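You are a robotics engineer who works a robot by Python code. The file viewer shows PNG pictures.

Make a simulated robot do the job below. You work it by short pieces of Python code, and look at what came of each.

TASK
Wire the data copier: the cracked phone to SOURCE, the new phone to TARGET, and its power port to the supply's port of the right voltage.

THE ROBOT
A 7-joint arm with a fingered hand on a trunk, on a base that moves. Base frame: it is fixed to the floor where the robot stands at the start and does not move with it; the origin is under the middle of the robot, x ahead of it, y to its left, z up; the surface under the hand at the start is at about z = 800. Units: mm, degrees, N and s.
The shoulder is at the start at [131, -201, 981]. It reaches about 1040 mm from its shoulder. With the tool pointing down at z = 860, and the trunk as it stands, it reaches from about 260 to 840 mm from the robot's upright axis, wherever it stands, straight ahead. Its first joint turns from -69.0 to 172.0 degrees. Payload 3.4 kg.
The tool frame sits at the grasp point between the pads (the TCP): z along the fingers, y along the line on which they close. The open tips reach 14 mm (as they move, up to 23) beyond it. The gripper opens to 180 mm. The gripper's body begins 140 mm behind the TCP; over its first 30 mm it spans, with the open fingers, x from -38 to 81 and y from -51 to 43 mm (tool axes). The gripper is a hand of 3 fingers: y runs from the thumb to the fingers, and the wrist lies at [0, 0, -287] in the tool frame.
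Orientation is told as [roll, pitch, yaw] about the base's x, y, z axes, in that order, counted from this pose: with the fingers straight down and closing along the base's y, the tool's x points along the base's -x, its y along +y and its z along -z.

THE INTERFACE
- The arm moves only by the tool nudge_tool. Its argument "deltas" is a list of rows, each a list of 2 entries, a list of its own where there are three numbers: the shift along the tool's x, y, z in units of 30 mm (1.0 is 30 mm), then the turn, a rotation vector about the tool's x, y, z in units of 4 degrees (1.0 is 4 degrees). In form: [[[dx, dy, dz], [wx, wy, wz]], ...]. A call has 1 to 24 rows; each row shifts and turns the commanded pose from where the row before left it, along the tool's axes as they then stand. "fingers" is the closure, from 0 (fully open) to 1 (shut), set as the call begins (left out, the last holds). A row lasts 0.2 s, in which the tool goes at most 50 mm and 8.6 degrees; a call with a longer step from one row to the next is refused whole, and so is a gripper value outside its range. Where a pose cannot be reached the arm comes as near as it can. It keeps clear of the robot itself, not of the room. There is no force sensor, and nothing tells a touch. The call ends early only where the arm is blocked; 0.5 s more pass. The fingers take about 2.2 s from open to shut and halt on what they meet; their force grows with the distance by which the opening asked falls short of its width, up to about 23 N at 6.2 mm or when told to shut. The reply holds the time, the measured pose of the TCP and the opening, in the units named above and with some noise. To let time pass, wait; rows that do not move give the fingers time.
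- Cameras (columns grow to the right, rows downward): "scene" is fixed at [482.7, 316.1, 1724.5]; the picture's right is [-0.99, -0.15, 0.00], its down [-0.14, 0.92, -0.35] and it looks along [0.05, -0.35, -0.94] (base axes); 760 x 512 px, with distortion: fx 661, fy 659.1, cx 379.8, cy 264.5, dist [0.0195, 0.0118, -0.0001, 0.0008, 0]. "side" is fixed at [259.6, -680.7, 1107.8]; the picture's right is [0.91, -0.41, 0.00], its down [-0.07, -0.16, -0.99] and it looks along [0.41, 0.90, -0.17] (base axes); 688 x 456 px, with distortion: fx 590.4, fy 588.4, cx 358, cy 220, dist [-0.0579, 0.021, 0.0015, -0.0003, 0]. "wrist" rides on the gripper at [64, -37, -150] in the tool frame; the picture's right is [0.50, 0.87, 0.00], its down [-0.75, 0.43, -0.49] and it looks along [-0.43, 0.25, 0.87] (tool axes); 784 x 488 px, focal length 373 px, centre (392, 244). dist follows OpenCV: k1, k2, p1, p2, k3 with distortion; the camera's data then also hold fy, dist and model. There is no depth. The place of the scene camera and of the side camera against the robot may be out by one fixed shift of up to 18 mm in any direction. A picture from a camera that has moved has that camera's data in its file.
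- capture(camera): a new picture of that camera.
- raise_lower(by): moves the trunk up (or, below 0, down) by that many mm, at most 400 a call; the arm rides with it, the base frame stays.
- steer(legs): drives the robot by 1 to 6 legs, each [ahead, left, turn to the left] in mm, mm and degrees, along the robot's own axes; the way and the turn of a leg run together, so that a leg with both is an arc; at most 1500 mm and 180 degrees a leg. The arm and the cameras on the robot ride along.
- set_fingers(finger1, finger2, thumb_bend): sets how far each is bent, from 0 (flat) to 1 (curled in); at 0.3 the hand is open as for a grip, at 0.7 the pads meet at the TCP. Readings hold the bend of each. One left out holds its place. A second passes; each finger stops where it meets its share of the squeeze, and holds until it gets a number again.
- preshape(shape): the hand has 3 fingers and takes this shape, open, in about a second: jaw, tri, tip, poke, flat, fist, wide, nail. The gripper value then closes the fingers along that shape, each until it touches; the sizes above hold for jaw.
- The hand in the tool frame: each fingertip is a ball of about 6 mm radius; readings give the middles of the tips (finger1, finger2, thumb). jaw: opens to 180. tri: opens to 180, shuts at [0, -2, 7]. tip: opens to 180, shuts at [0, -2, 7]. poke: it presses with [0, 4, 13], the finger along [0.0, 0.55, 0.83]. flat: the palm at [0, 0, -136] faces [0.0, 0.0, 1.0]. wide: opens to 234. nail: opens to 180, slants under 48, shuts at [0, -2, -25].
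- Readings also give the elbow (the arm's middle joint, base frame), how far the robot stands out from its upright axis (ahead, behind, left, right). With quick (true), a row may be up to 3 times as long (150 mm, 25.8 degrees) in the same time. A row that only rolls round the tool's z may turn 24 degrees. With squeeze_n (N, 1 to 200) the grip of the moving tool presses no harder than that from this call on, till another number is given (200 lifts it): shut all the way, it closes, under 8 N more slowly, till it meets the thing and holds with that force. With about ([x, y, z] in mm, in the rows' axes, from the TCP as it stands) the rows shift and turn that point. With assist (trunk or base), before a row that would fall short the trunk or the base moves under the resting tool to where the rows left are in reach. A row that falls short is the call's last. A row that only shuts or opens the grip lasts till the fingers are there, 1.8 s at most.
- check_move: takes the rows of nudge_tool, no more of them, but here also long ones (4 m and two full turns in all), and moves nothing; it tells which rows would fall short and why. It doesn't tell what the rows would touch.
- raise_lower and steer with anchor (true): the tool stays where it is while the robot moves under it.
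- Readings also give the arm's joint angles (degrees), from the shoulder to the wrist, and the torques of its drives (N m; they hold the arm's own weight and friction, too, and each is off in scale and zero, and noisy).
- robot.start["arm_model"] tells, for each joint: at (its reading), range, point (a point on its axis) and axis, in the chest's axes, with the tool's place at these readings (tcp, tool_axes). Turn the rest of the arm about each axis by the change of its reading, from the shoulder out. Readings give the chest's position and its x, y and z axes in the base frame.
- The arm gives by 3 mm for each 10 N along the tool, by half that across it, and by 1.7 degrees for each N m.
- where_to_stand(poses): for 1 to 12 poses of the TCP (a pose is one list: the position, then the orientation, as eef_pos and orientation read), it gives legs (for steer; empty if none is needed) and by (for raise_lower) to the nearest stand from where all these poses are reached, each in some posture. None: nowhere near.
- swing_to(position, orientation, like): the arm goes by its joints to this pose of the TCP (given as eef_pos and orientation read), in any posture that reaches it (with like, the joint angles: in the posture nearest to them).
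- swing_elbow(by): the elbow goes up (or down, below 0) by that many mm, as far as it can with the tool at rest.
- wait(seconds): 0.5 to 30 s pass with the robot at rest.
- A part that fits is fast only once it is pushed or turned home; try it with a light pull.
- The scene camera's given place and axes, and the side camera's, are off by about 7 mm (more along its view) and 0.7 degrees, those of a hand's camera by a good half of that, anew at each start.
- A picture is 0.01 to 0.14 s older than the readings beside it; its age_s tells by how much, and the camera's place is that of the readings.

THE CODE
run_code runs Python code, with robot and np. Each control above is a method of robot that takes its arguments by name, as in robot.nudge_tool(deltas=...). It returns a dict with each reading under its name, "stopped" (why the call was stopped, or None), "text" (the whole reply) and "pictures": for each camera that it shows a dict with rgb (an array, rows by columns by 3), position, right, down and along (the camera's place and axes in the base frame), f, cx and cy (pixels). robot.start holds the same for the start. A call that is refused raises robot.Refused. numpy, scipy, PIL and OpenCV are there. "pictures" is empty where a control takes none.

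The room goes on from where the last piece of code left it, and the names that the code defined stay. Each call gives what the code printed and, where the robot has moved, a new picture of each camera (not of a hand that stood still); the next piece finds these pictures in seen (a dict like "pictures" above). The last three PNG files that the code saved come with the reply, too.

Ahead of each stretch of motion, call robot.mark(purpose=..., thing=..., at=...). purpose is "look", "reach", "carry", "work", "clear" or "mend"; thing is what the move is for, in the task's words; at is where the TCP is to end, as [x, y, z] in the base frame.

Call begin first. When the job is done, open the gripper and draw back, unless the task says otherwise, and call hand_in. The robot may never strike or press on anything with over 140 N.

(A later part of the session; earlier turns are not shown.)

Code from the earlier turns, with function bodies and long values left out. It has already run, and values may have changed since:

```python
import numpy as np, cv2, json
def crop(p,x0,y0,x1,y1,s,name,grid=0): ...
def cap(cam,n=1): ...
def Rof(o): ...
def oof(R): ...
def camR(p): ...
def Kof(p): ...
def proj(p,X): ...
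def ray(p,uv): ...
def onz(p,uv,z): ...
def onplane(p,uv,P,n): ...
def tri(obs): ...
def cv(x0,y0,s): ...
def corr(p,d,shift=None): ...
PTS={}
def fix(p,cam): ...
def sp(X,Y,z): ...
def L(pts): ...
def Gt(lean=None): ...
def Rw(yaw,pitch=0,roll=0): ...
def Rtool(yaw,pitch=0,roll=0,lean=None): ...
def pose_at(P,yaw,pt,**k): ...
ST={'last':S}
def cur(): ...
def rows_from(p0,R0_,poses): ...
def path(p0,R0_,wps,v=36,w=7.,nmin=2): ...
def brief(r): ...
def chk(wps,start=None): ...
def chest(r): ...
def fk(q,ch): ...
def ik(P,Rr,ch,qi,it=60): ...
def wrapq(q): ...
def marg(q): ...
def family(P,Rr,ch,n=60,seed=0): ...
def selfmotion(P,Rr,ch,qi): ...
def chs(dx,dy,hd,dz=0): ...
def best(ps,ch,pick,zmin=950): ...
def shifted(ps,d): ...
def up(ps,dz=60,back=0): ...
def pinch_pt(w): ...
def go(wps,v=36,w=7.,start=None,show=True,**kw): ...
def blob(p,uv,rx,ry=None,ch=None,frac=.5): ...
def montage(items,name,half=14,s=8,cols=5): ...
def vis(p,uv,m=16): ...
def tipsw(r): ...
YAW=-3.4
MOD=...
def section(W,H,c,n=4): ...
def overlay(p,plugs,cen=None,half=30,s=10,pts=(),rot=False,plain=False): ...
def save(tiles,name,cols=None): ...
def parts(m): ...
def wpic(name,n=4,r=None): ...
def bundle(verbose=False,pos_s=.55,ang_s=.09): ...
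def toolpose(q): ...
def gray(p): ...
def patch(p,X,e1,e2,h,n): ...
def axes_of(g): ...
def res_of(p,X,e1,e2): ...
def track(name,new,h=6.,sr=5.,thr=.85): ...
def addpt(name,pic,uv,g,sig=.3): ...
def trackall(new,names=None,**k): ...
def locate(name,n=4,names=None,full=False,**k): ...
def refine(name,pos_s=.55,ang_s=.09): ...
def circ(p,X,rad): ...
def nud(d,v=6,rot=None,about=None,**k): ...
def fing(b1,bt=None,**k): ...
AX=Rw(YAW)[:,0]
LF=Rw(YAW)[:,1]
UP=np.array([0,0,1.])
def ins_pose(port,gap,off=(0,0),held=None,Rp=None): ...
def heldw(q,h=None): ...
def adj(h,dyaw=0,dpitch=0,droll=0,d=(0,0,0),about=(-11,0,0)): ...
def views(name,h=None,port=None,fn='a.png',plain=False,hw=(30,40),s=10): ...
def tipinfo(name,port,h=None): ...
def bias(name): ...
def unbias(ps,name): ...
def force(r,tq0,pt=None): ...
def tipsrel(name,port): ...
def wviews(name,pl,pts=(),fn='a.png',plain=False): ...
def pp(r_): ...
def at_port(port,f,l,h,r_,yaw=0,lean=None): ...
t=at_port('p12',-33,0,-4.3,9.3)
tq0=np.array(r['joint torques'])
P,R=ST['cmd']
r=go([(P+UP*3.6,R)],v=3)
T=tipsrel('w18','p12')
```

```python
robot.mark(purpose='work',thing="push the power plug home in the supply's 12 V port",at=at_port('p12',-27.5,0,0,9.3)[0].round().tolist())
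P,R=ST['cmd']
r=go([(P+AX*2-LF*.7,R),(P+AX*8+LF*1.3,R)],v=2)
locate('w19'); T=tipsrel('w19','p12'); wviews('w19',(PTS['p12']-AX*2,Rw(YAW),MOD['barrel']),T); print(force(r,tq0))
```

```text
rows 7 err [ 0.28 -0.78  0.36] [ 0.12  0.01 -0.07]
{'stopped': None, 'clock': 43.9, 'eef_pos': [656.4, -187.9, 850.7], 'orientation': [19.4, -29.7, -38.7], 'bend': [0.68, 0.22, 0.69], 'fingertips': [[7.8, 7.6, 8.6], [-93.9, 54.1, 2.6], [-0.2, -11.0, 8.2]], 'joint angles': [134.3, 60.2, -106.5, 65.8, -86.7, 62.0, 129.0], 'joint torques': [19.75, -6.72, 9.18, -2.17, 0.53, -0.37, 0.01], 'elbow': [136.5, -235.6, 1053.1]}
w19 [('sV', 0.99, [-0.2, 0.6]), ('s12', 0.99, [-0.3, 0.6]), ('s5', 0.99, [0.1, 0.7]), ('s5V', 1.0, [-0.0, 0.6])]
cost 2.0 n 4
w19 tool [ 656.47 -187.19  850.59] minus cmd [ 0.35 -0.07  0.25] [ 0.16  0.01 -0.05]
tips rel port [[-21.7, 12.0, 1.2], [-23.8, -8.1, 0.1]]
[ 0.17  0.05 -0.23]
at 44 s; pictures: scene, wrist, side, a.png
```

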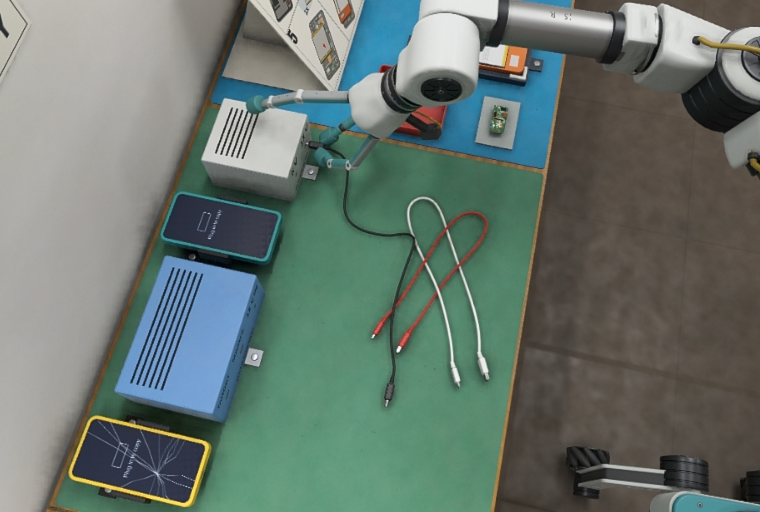

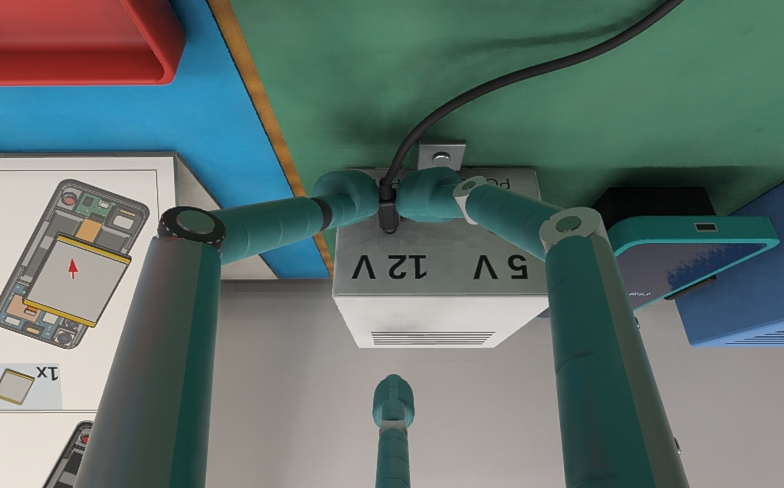

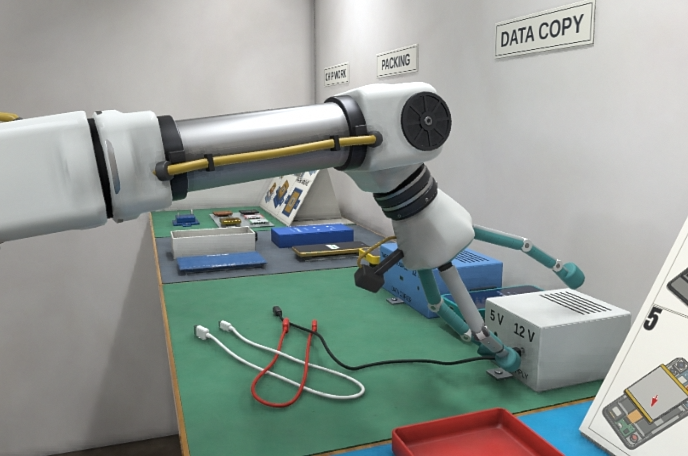

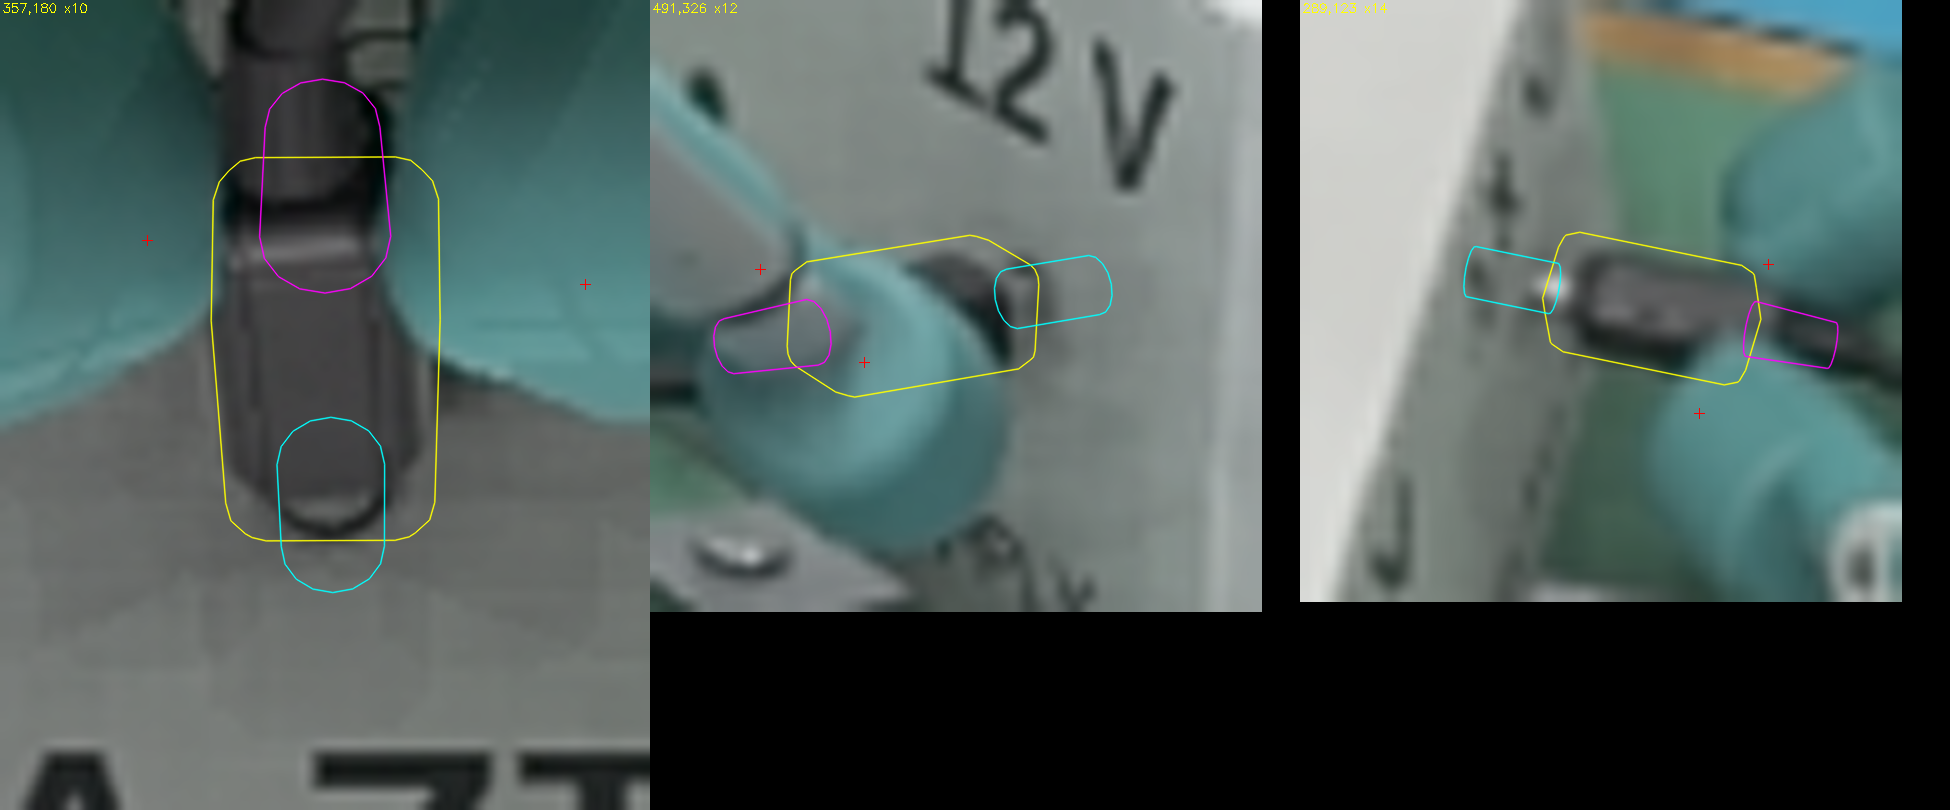

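```python
robot.mark(purpose='mend',thing='level the power plug and regrip its body',at=at_port('p12',-19,0,0,10)[0].round().tolist())
P,R=ST['cmd']
go([(P+UP*3.2+LF*.8,R)],v=3,show=False)
fing(.668)
t=at_port('p12',-18.5,-.8,.8,10.5); r=go([(t[0]+[.3,.0,.8],t[1])],v=4)
tq0=np.array(r['joint torques'])
locate('w20'); T=tipsrel('w20','p12'); wviews('w20',(PTS['p12']-AX*4.5,Rw(YAW),MOD['barrel']),T)
```

```text
rows 3 err [-0.06 -2.27 -0.94] [ 0.12  0.01 -0.17]
bend [0.66, 0.22, 0.66] tips [[13.2, 7.6, 7.8], [0.1, -14.8, 8.6]] centres 25.96 tq [20.58, -7.12, 9.16, -1.86, 0.48, -0.33, -0.03] None
rows 3 err [-0.17 -2.26  0.71] [ 0.19  0.09 -0.17]
{'stopped': None, 'clock': 48.8, 'eef_pos': [662.3, -192.1, 851.9], 'orientation': [19.4, -29.6, -38.8], 'bend': [0.66, 0.22, 0.66], 'fingertips': [[13.2, 7.6, 7.8], [-93.9, 54.1, 2.6], [0.1, -14.8, 8.6]], 'joint angles': [133.7, 59.4, -106.1, 63.9, -86.2, 62.0, 127.9], 'joint torques': [20.59, -6.41, 8.93, -2.22, 0.56, -0.47, -0.11], 'elbow': [142.8, -230.0, 1051.2]}
w20 [('sV', 0.99, [-0.5, 0.4]), ('s12', 0.98, [-0.7, 0.5]), ('s5', 0.99, [-0.5, 0.5]), ('s5V', 0.99, [-0.6, 0.4])]
cost 1.1 n 4
w20 tool [ 661.52 -191.01  851.06] minus cmd [-0.96 -1.17 -0.13] [ 0.19  0.1  -0.12]
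tips rel port [[-20.7, 11.2, -0.3], [-20.2, -14.7, -1.0]]
at 49 s; pictures: scene, wrist, side, a.png
```

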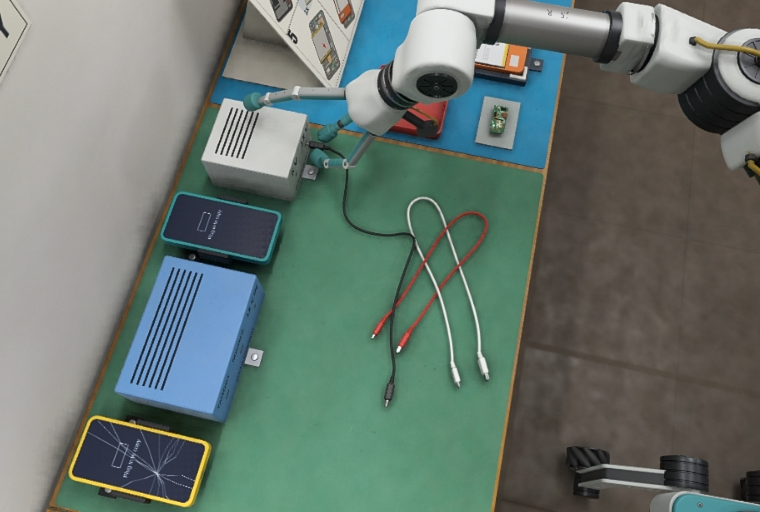

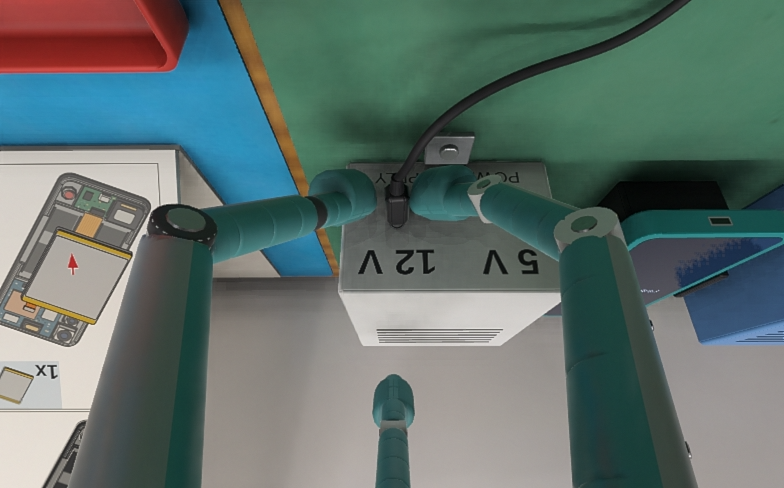

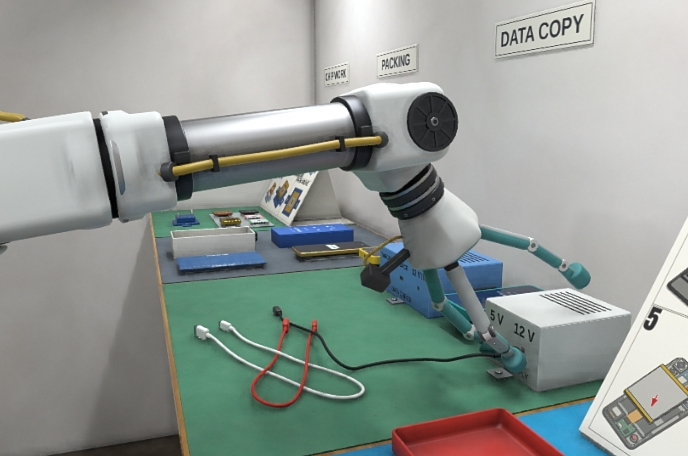

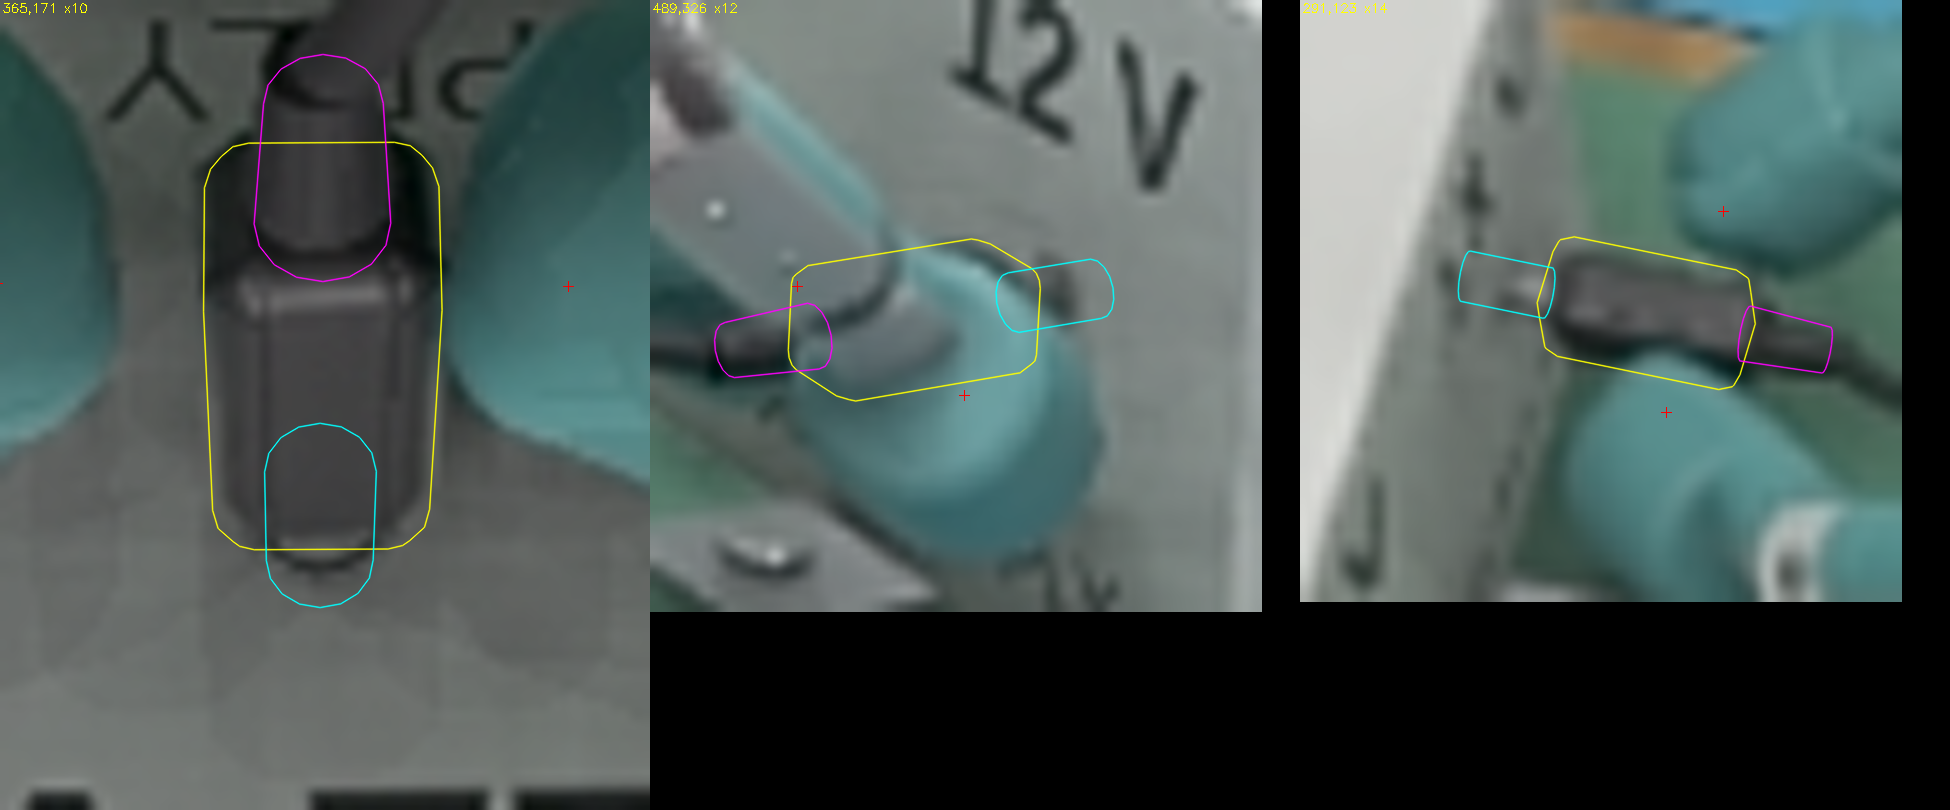

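```python
r=fing(.72)
locate('w21'); T=tipsrel('w21','p12'); wviews('w21',(PTS['p12']-AX*4.5,Rw(YAW),MOD['barrel']),T); print(force(r,tq0))
```

```text
bend [0.67, 0.22, 0.71] tips [[8.4, 11.5, 7.0], [-0.1, -4.7, 5.4]] centres 18.36 tq [21.85, -7.67, 10.32, -2.12, 0.88, -1.59, -0.09] None
w21 [('sV', 0.99, [-1.4, 0.8]), ('s12', 0.99, [-1.7, 0.7]), ('s5V', 0.99, [-1.7, 0.7])]
cost 3.7 n 3
w21 tool [ 660.21 -191.82  850.27] minus cmd [-2.26 -1.98 -0.92] [ 0.21  0.28 -0.12]
tips rel port [[-17.4, 11.3, 3.0], [-19.0, -7.0, 3.9]]
[3.48 1.37 1.3 ]
at 50 s; pictures: scene, wrist, side, a.png
```

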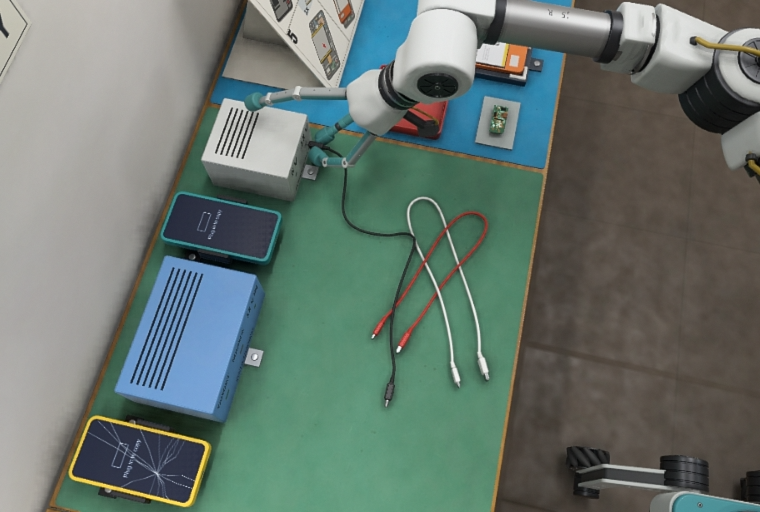

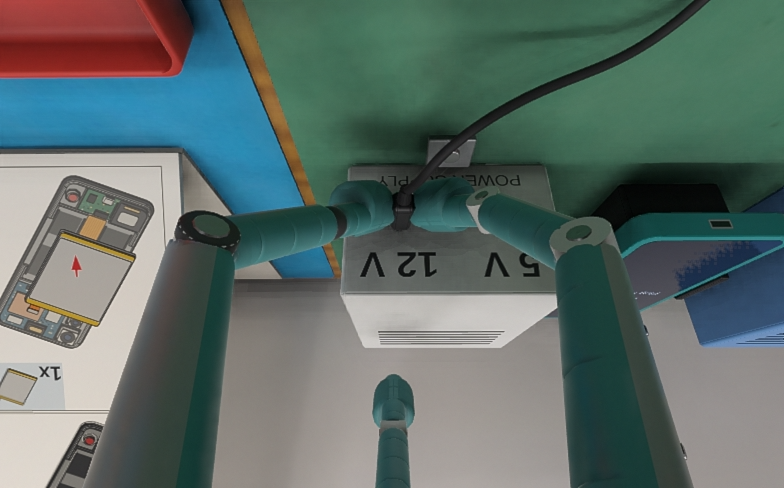

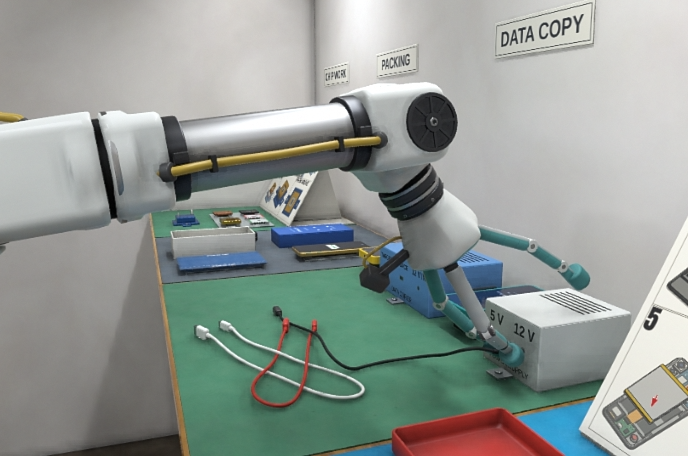

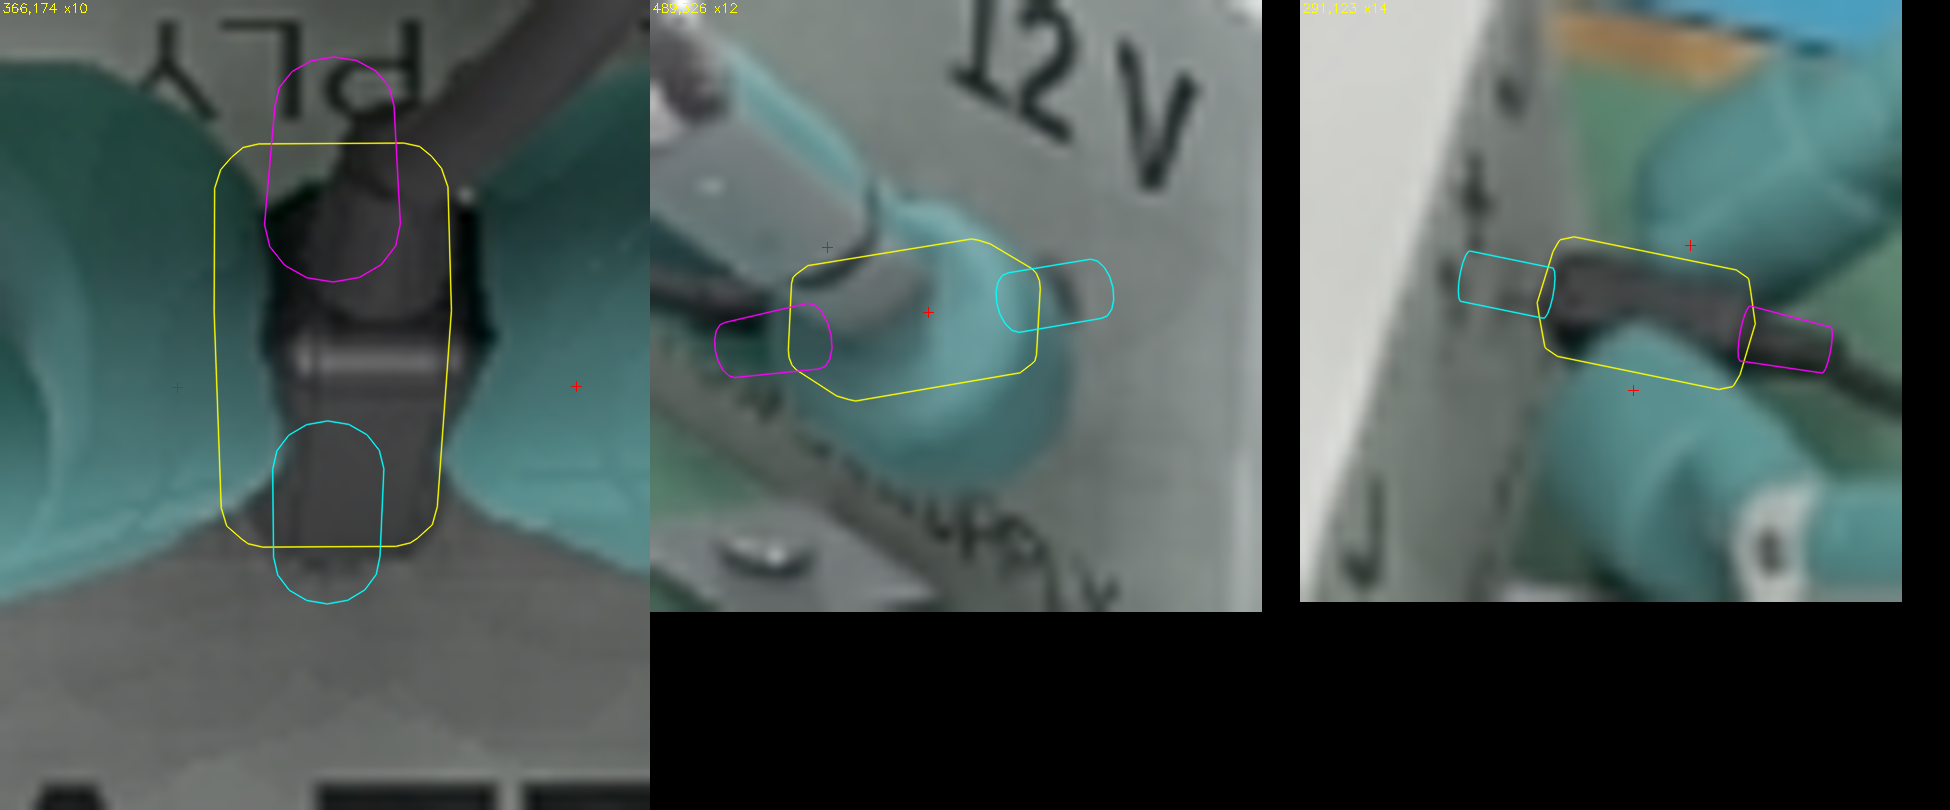

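```python
def push(f,l=0,h=0,yaw=0,roll=0,v=2,**k):
    about=np.array(ST['last']['fingertips'])[[0,2]].mean(0)
    return nud(AX*f+LF*l+UP*h,v=v,rot=np.array([0,0,yaw])+AX*roll,about=about,w=2.,**k)
robot.mark(purpose='work',thing="push the power plug home in the supply's 12 V port",at=(ST['cmd'][0]+AX*6).round().tolist())
r=push(5,1.0,-1.3,-5)
locate('w22'); T=tipsrel('w22','p12'); wviews('w22',(PTS['p12']-AX*4.5,Rw(YAW),MOD['barrel']),T); print(force(r,tq0))
```

```text
rows 5 err [-4.4  -2.69  0.81] [ 0.08  0.59 -0.12]
{'stopped': None, 'clock': 51.5, 'eef_pos': [662.7, -191.6, 850.7], 'orientation': [18.9, -29.3, -43.5], 'bend': [0.67, 0.22, 0.71], 'fingertips': [[9.4, 9.9, 6.6], [-93.9, 54.1, 2.6], [-0.1, -4.7, 5.4]], 'joint angles': [134.4, 57.9, -107.2, 64.2, -89.2, 62.9, 135.1], 'joint torques': [21.79, -10.08, 10.39, -1.9, 0.56, -3.32, 0.0], 'elbow': [149.5, -223.7, 1055.3]}
w22 [('sV', 0.98, [-0.3, 0.3]), ('s12', 0.99, [-0.5, 0.4]), ('s5V', 0.99, [-0.5, 0.3])]
cost 1.0 n 3
w22 tool [ 661.9  -190.71  849.67] minus cmd [-5.21 -1.79 -0.22] [ 0.11  0.57 -0.04]
tips rel port [[-16.3, 11.4, 1.8], [-17.7, -5.9, 3.3]]
[12.09  2.19 -1.34]
at 51 s; pictures: scene, wrist, side, a.png
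```

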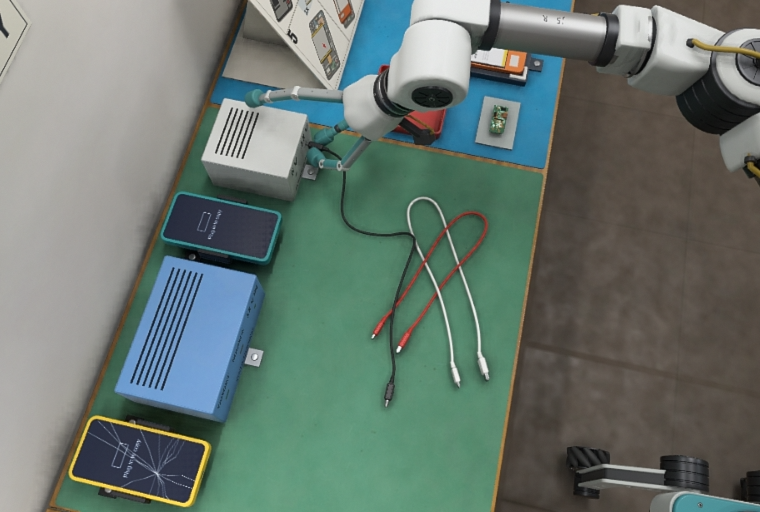

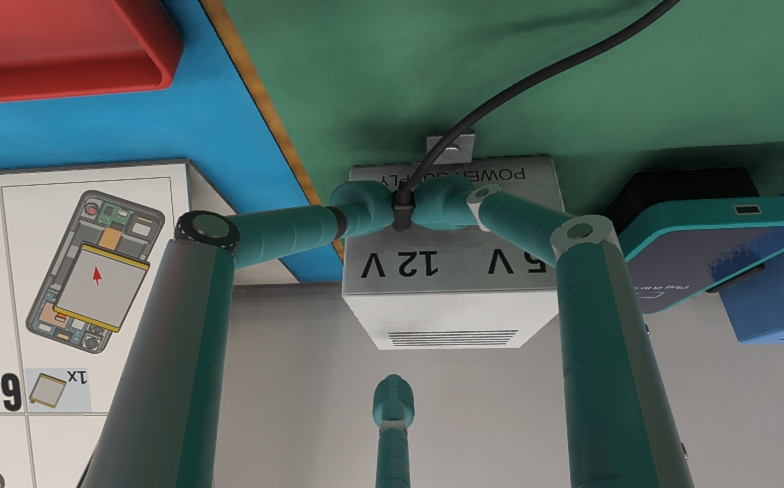

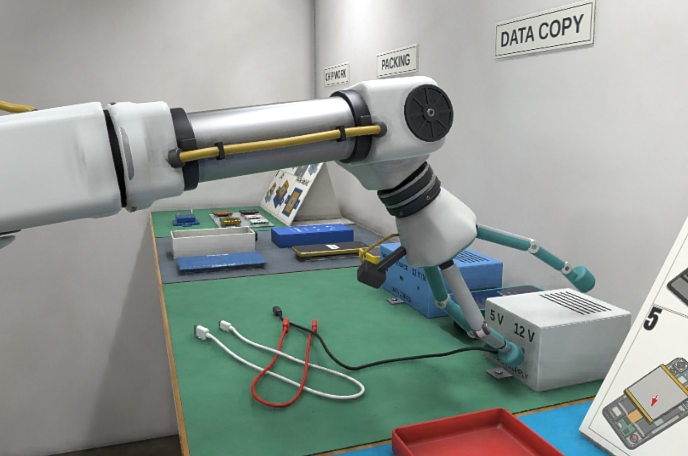

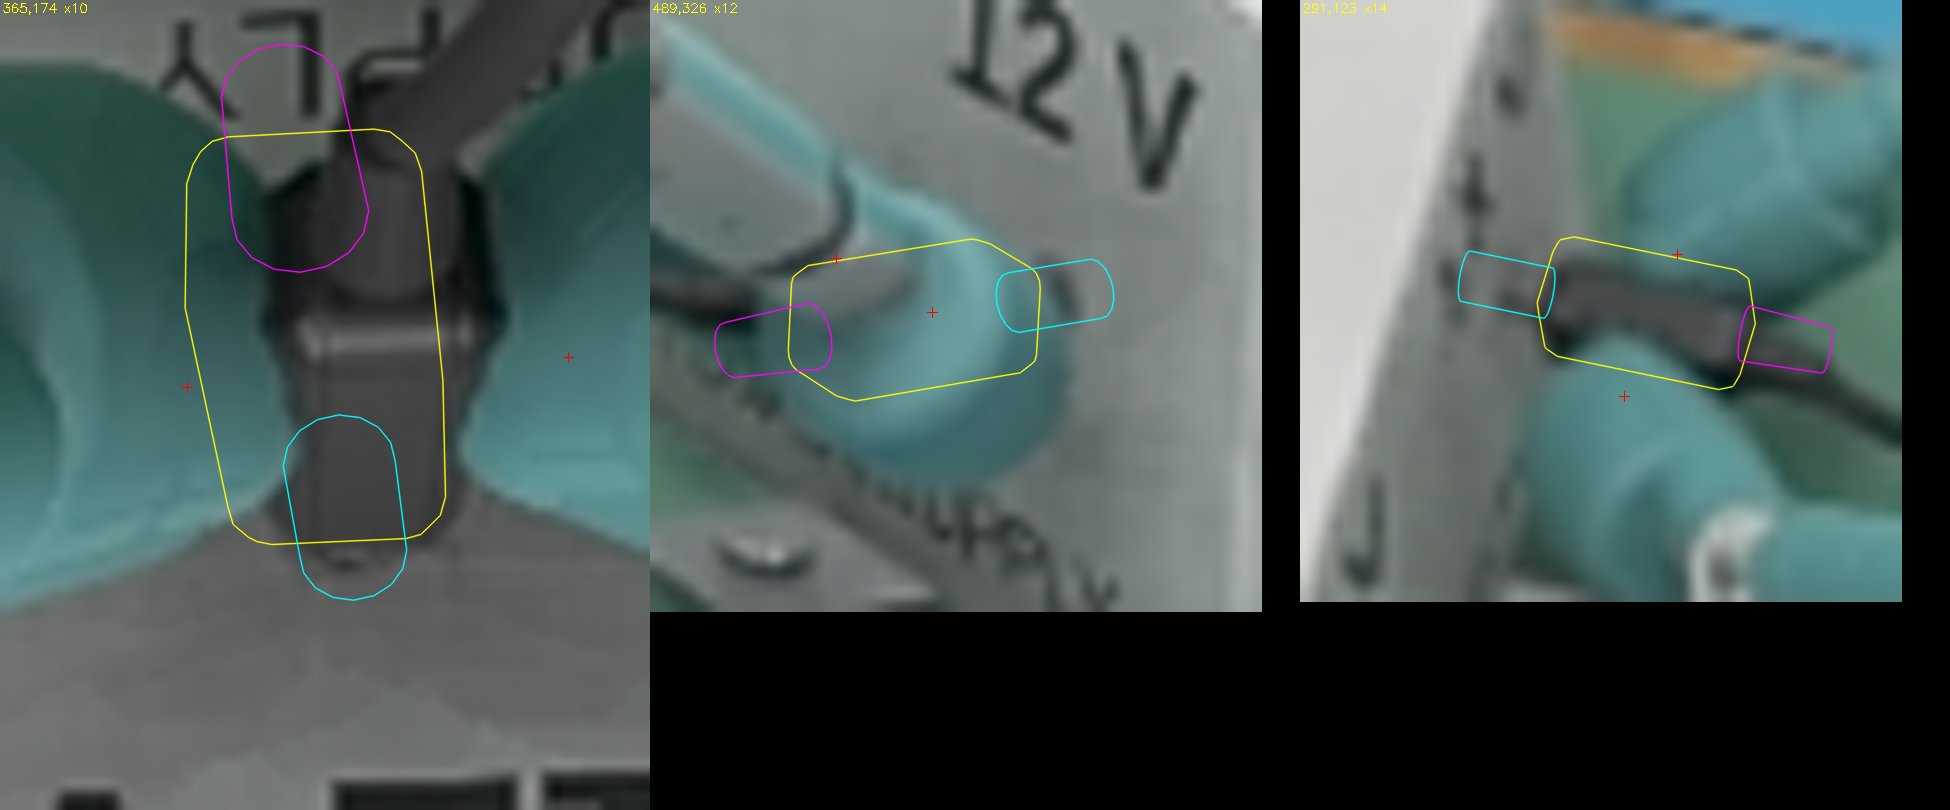

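```python
r=push(1.0,-2.6,-.3,2,v=1.)
locate('w23'); T=tipsrel('w23','p12'); wviews('w23',(PTS['p12']-AX*4.5,Rw(YAW),MOD['barrel']),T); print(force(r,tq0))
```

```text
rows 5 err [-3.8  -1.47  1.01] [-0.    0.52 -0.02]
{'stopped': None, 'clock': 53.1, 'eef_pos': [664.3, -193.1, 850.6], 'orientation': [18.9, -29.4, -41.4], 'bend': [0.66, 0.22, 0.72], 'fingertips': [[10.6, 10.2, 7.5], [-93.9, 54.1, 2.6], [0.1, -3.7, 6.1]], 'joint angles': [133.8, 58.2, -106.5, 63.3, -88.0, 62.7, 131.7], 'joint torques': [21.65, -9.33, 10.9, -2.89, 0.32, -3.04, -0.03], 'elbow': [149.9, -225.0, 1050.1]}
w23 [('sV', 0.99, [-0.4, -0.1]), ('s12', 0.99, [-0.6, -0.1]), ('s5V', 1.0, [-0.4, -0.2])]
cost 0.9 n 3
w23 tool [ 663.02 -192.38  850.18] minus cmd [-5.08 -0.75  0.59] [ 0.01  0.48 -0.04]
tips rel port [[-15.7, 10.8, 1.0], [-15.6, -6.5, 3.4]]
[10.51  0.7  -0.04]
at 53 s; pictures: scene, wrist, side, a.png
```

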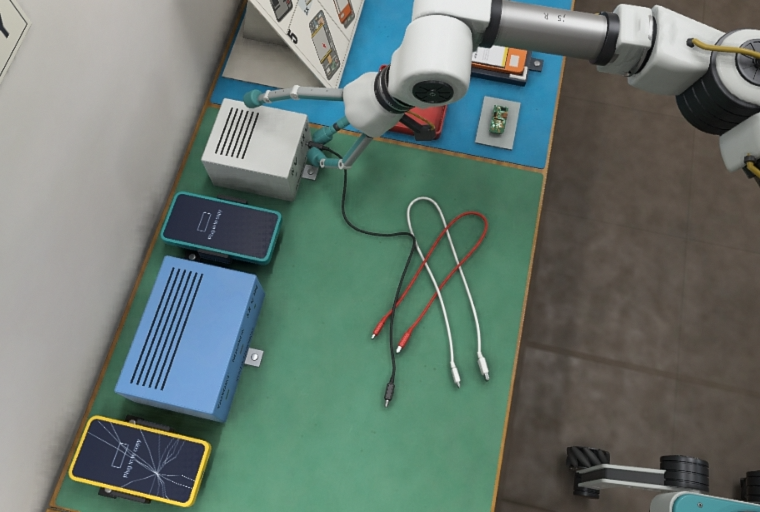

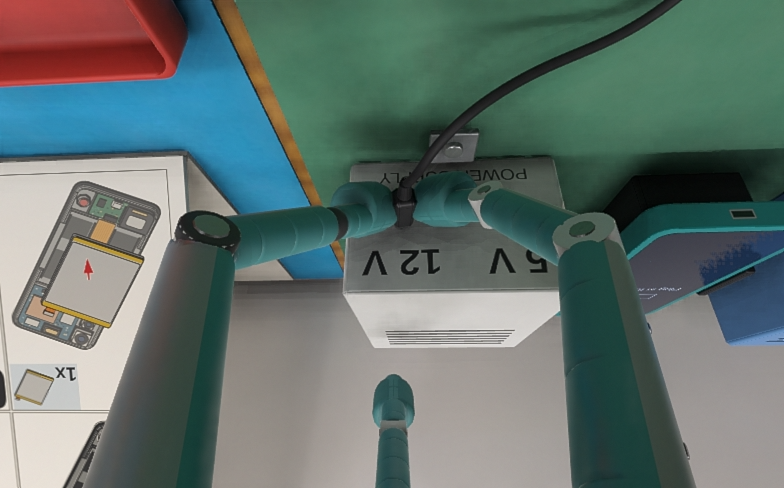

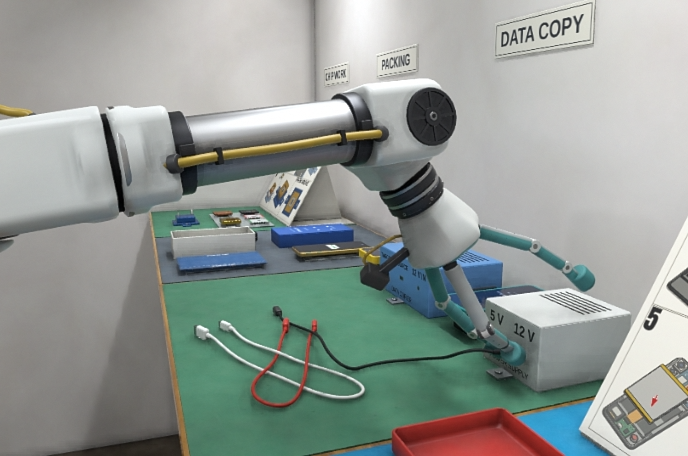

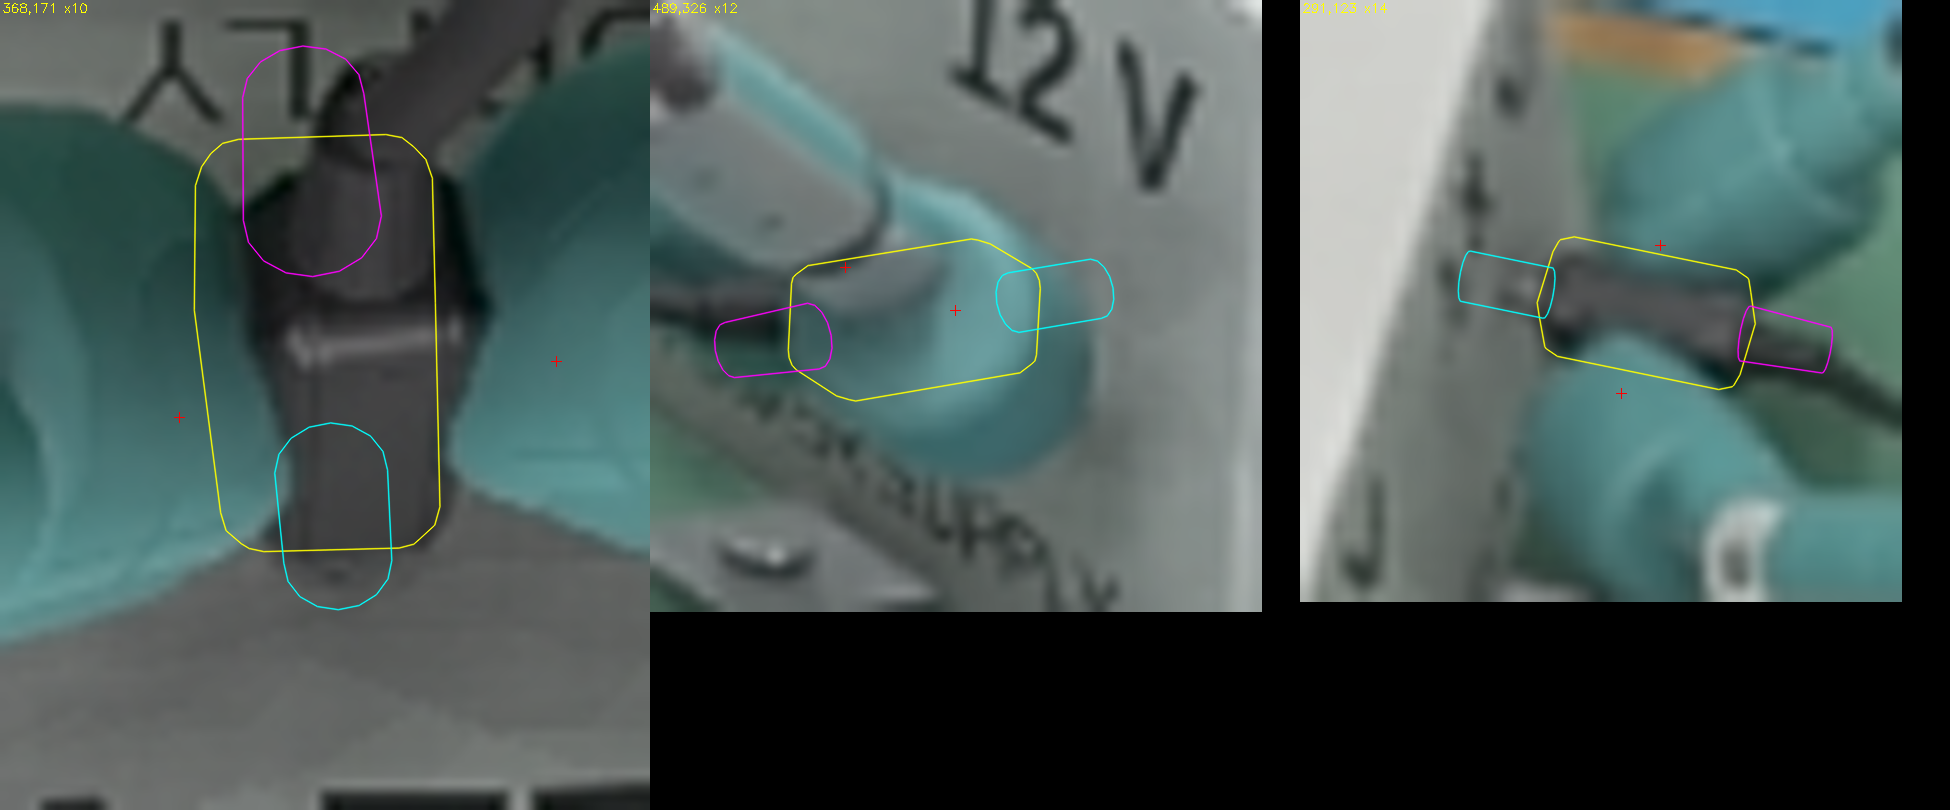

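```python
r=push(3.0,-2.2,-1.0,1,v=1.5)
locate('w24'); T=tipsrel('w24','p12'); wviews('w24',(PTS['p12']-AX*4.5,Rw(YAW),MOD['barrel']),T); print(force(r,tq0))
```

```text
rows 5 err [-3.16 -1.46  1.11] [ 0.19  0.35 -0.27]
{'stopped': None, 'clock': 54.4, 'eef_pos': [667.9, -195.5, 849.7], 'orientation': [19.2, -29.4, -40.8], 'bend': [0.66, 0.22, 0.73], 'fingertips': [[13.2, 10.2, 8.3], [-93.9, 54.1, 2.6], [-0.1, -2.5, 5.0]], 'joint angles': [133.2, 58.2, -106.0, 62.2, -86.8, 62.3, 129.5], 'joint torques': [21.14, -9.39, 10.52, -2.4, 0.66, -2.52, -0.02], 'elbow': [149.5, -224.0, 1053.6]}
w24 [('sV', 0.99, [-0.9, 0.2]), ('s12', 0.99, [-1.1, 0.3]), ('s5V', 1.0, [-1.0, 0.2])]
cost 1.6 n 3
w24 tool [ 666.26 -194.21  849.9 ] minus cmd [-4.8  -0.17  1.31] [ 0.27  0.36 -0.11]
tips rel port [[-13.9, 10.6, -1.1], [-12.2, -7.2, 4.4]]
[ 8.46  1.53 -0.37]
at 54 s; pictures: scene, wrist, side, a.png
```

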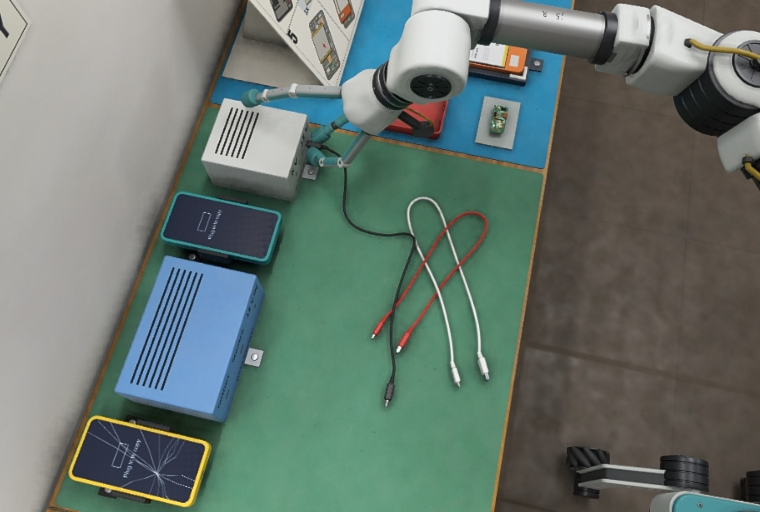

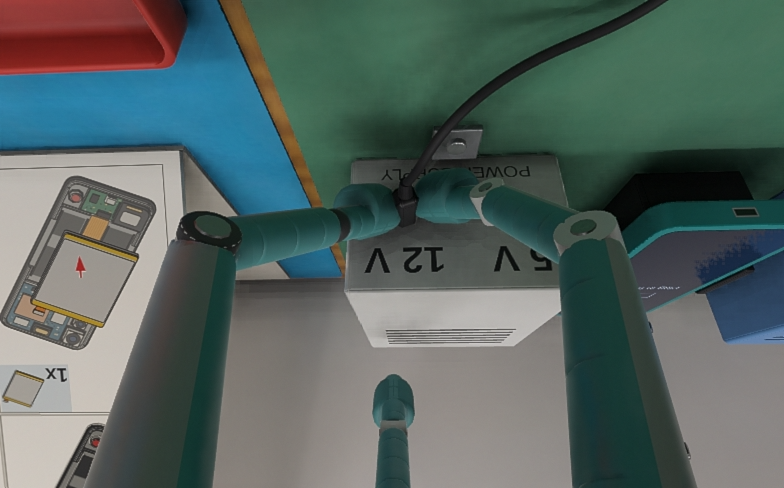

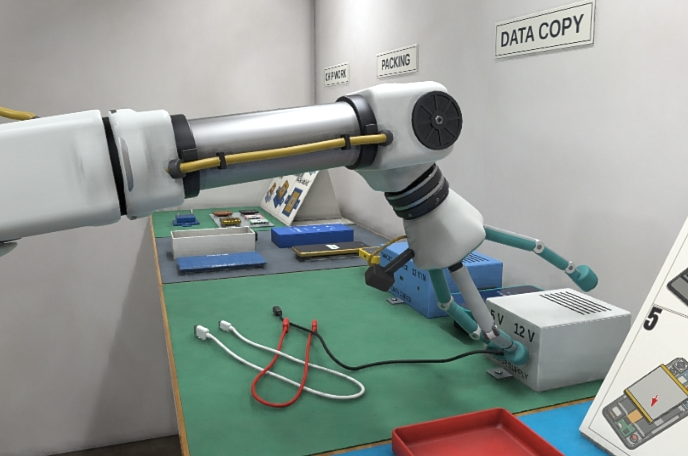

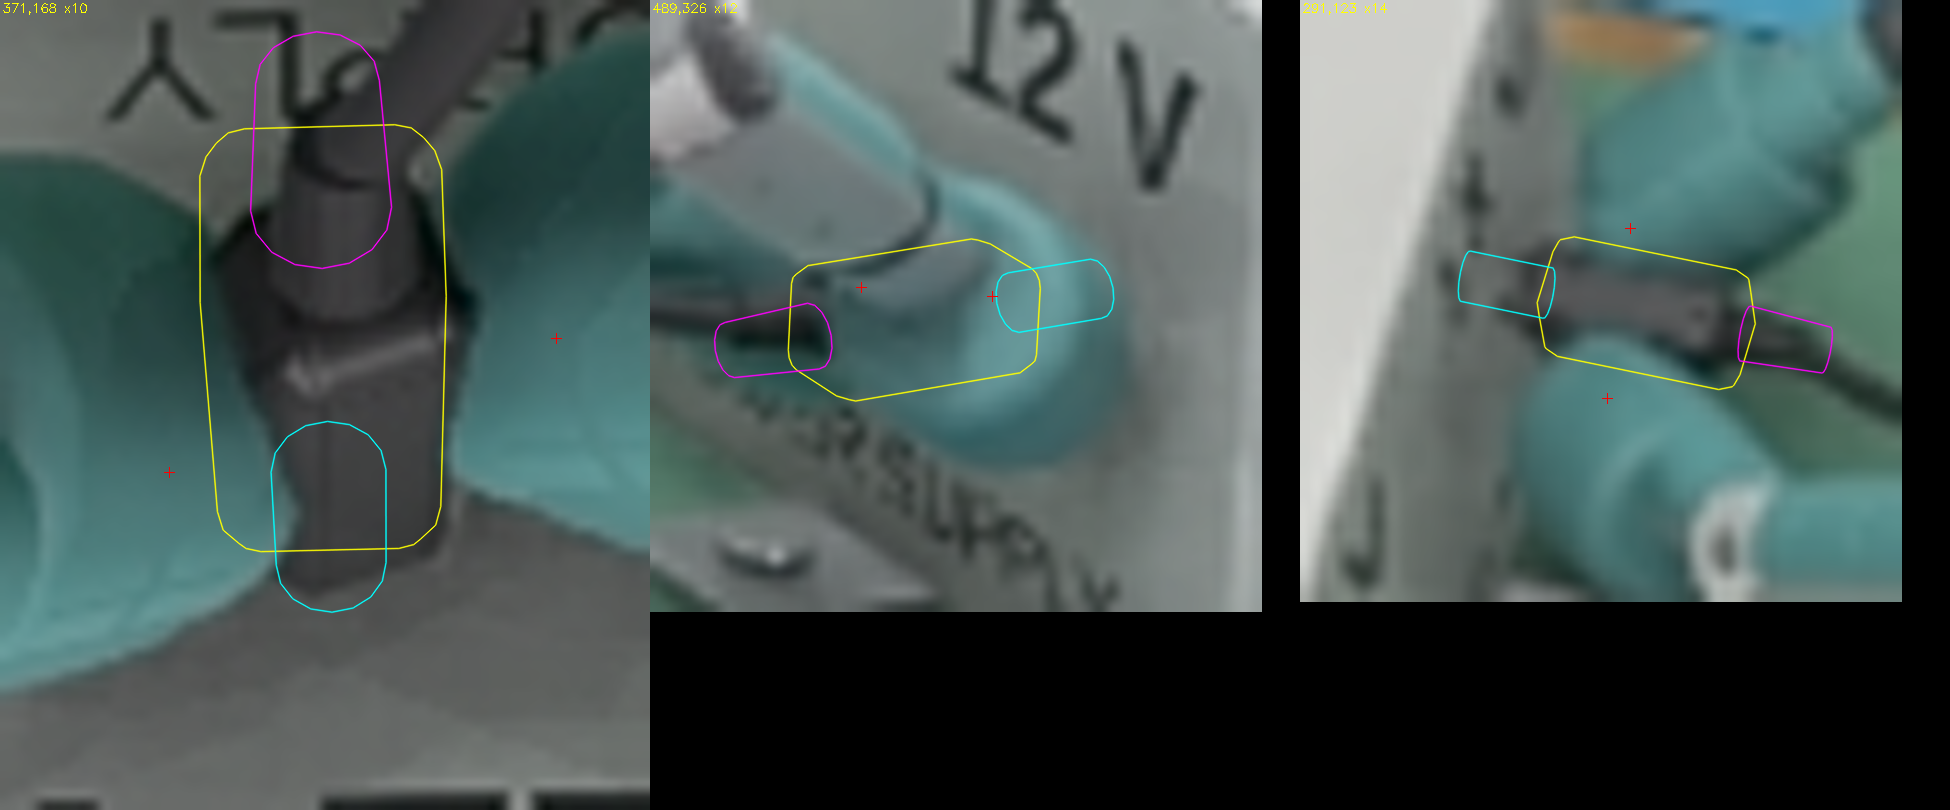

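```python
r=push(3.8,-.5,-.7,0,v=1.5)
locate('w25'); T=tipsrel('w25','p12'); wviews('w25',(PTS['p12']-AX*0,Rw(YAW,0,-22),MOD['barrel']),T); print(force(r,tq0))
```

```text
rows 5 err [-3.82 -2.44  0.81] [ 0.19  0.48 -0.12]
{'stopped': None, 'clock': 55.8, 'eef_pos': [671.0, -197.2, 848.7], 'orientation': [19.1, -29.3, -40.6], 'bend': [0.65, 0.22, 0.73], 'fingertips': [[13.6, 9.7, 9.0], [-93.9, 54.1, 2.6], [0.8, -1.5, 4.7]], 'joint angles': [132.7, 57.7, -105.8, 61.0, -86.4, 62.2, 128.8], 'joint torques': [21.7, -8.94, 10.54, -3.07, 0.33, -3.09, -0.04], 'elbow': [151.1, -223.9, 1050.3]}
w25 [('sV', 0.99, [-0.7, 0.2]), ('s12', 0.98, [-0.9, 0.3]), ('s5V', 0.99, [-0.8, 0.1])]
cost 1.5 n 3
w25 tool [ 669.25 -195.75  849.02] minus cmd [-5.57 -0.99  1.14] [ 0.28  0.46 -0.05]
tips rel port [[-11.0, 9.0, -2.9], [-9.5, -7.2, 3.7]]
[10.87  0.43 -0.28]
at 56 s; pictures: scene, wrist, side, a.png
```

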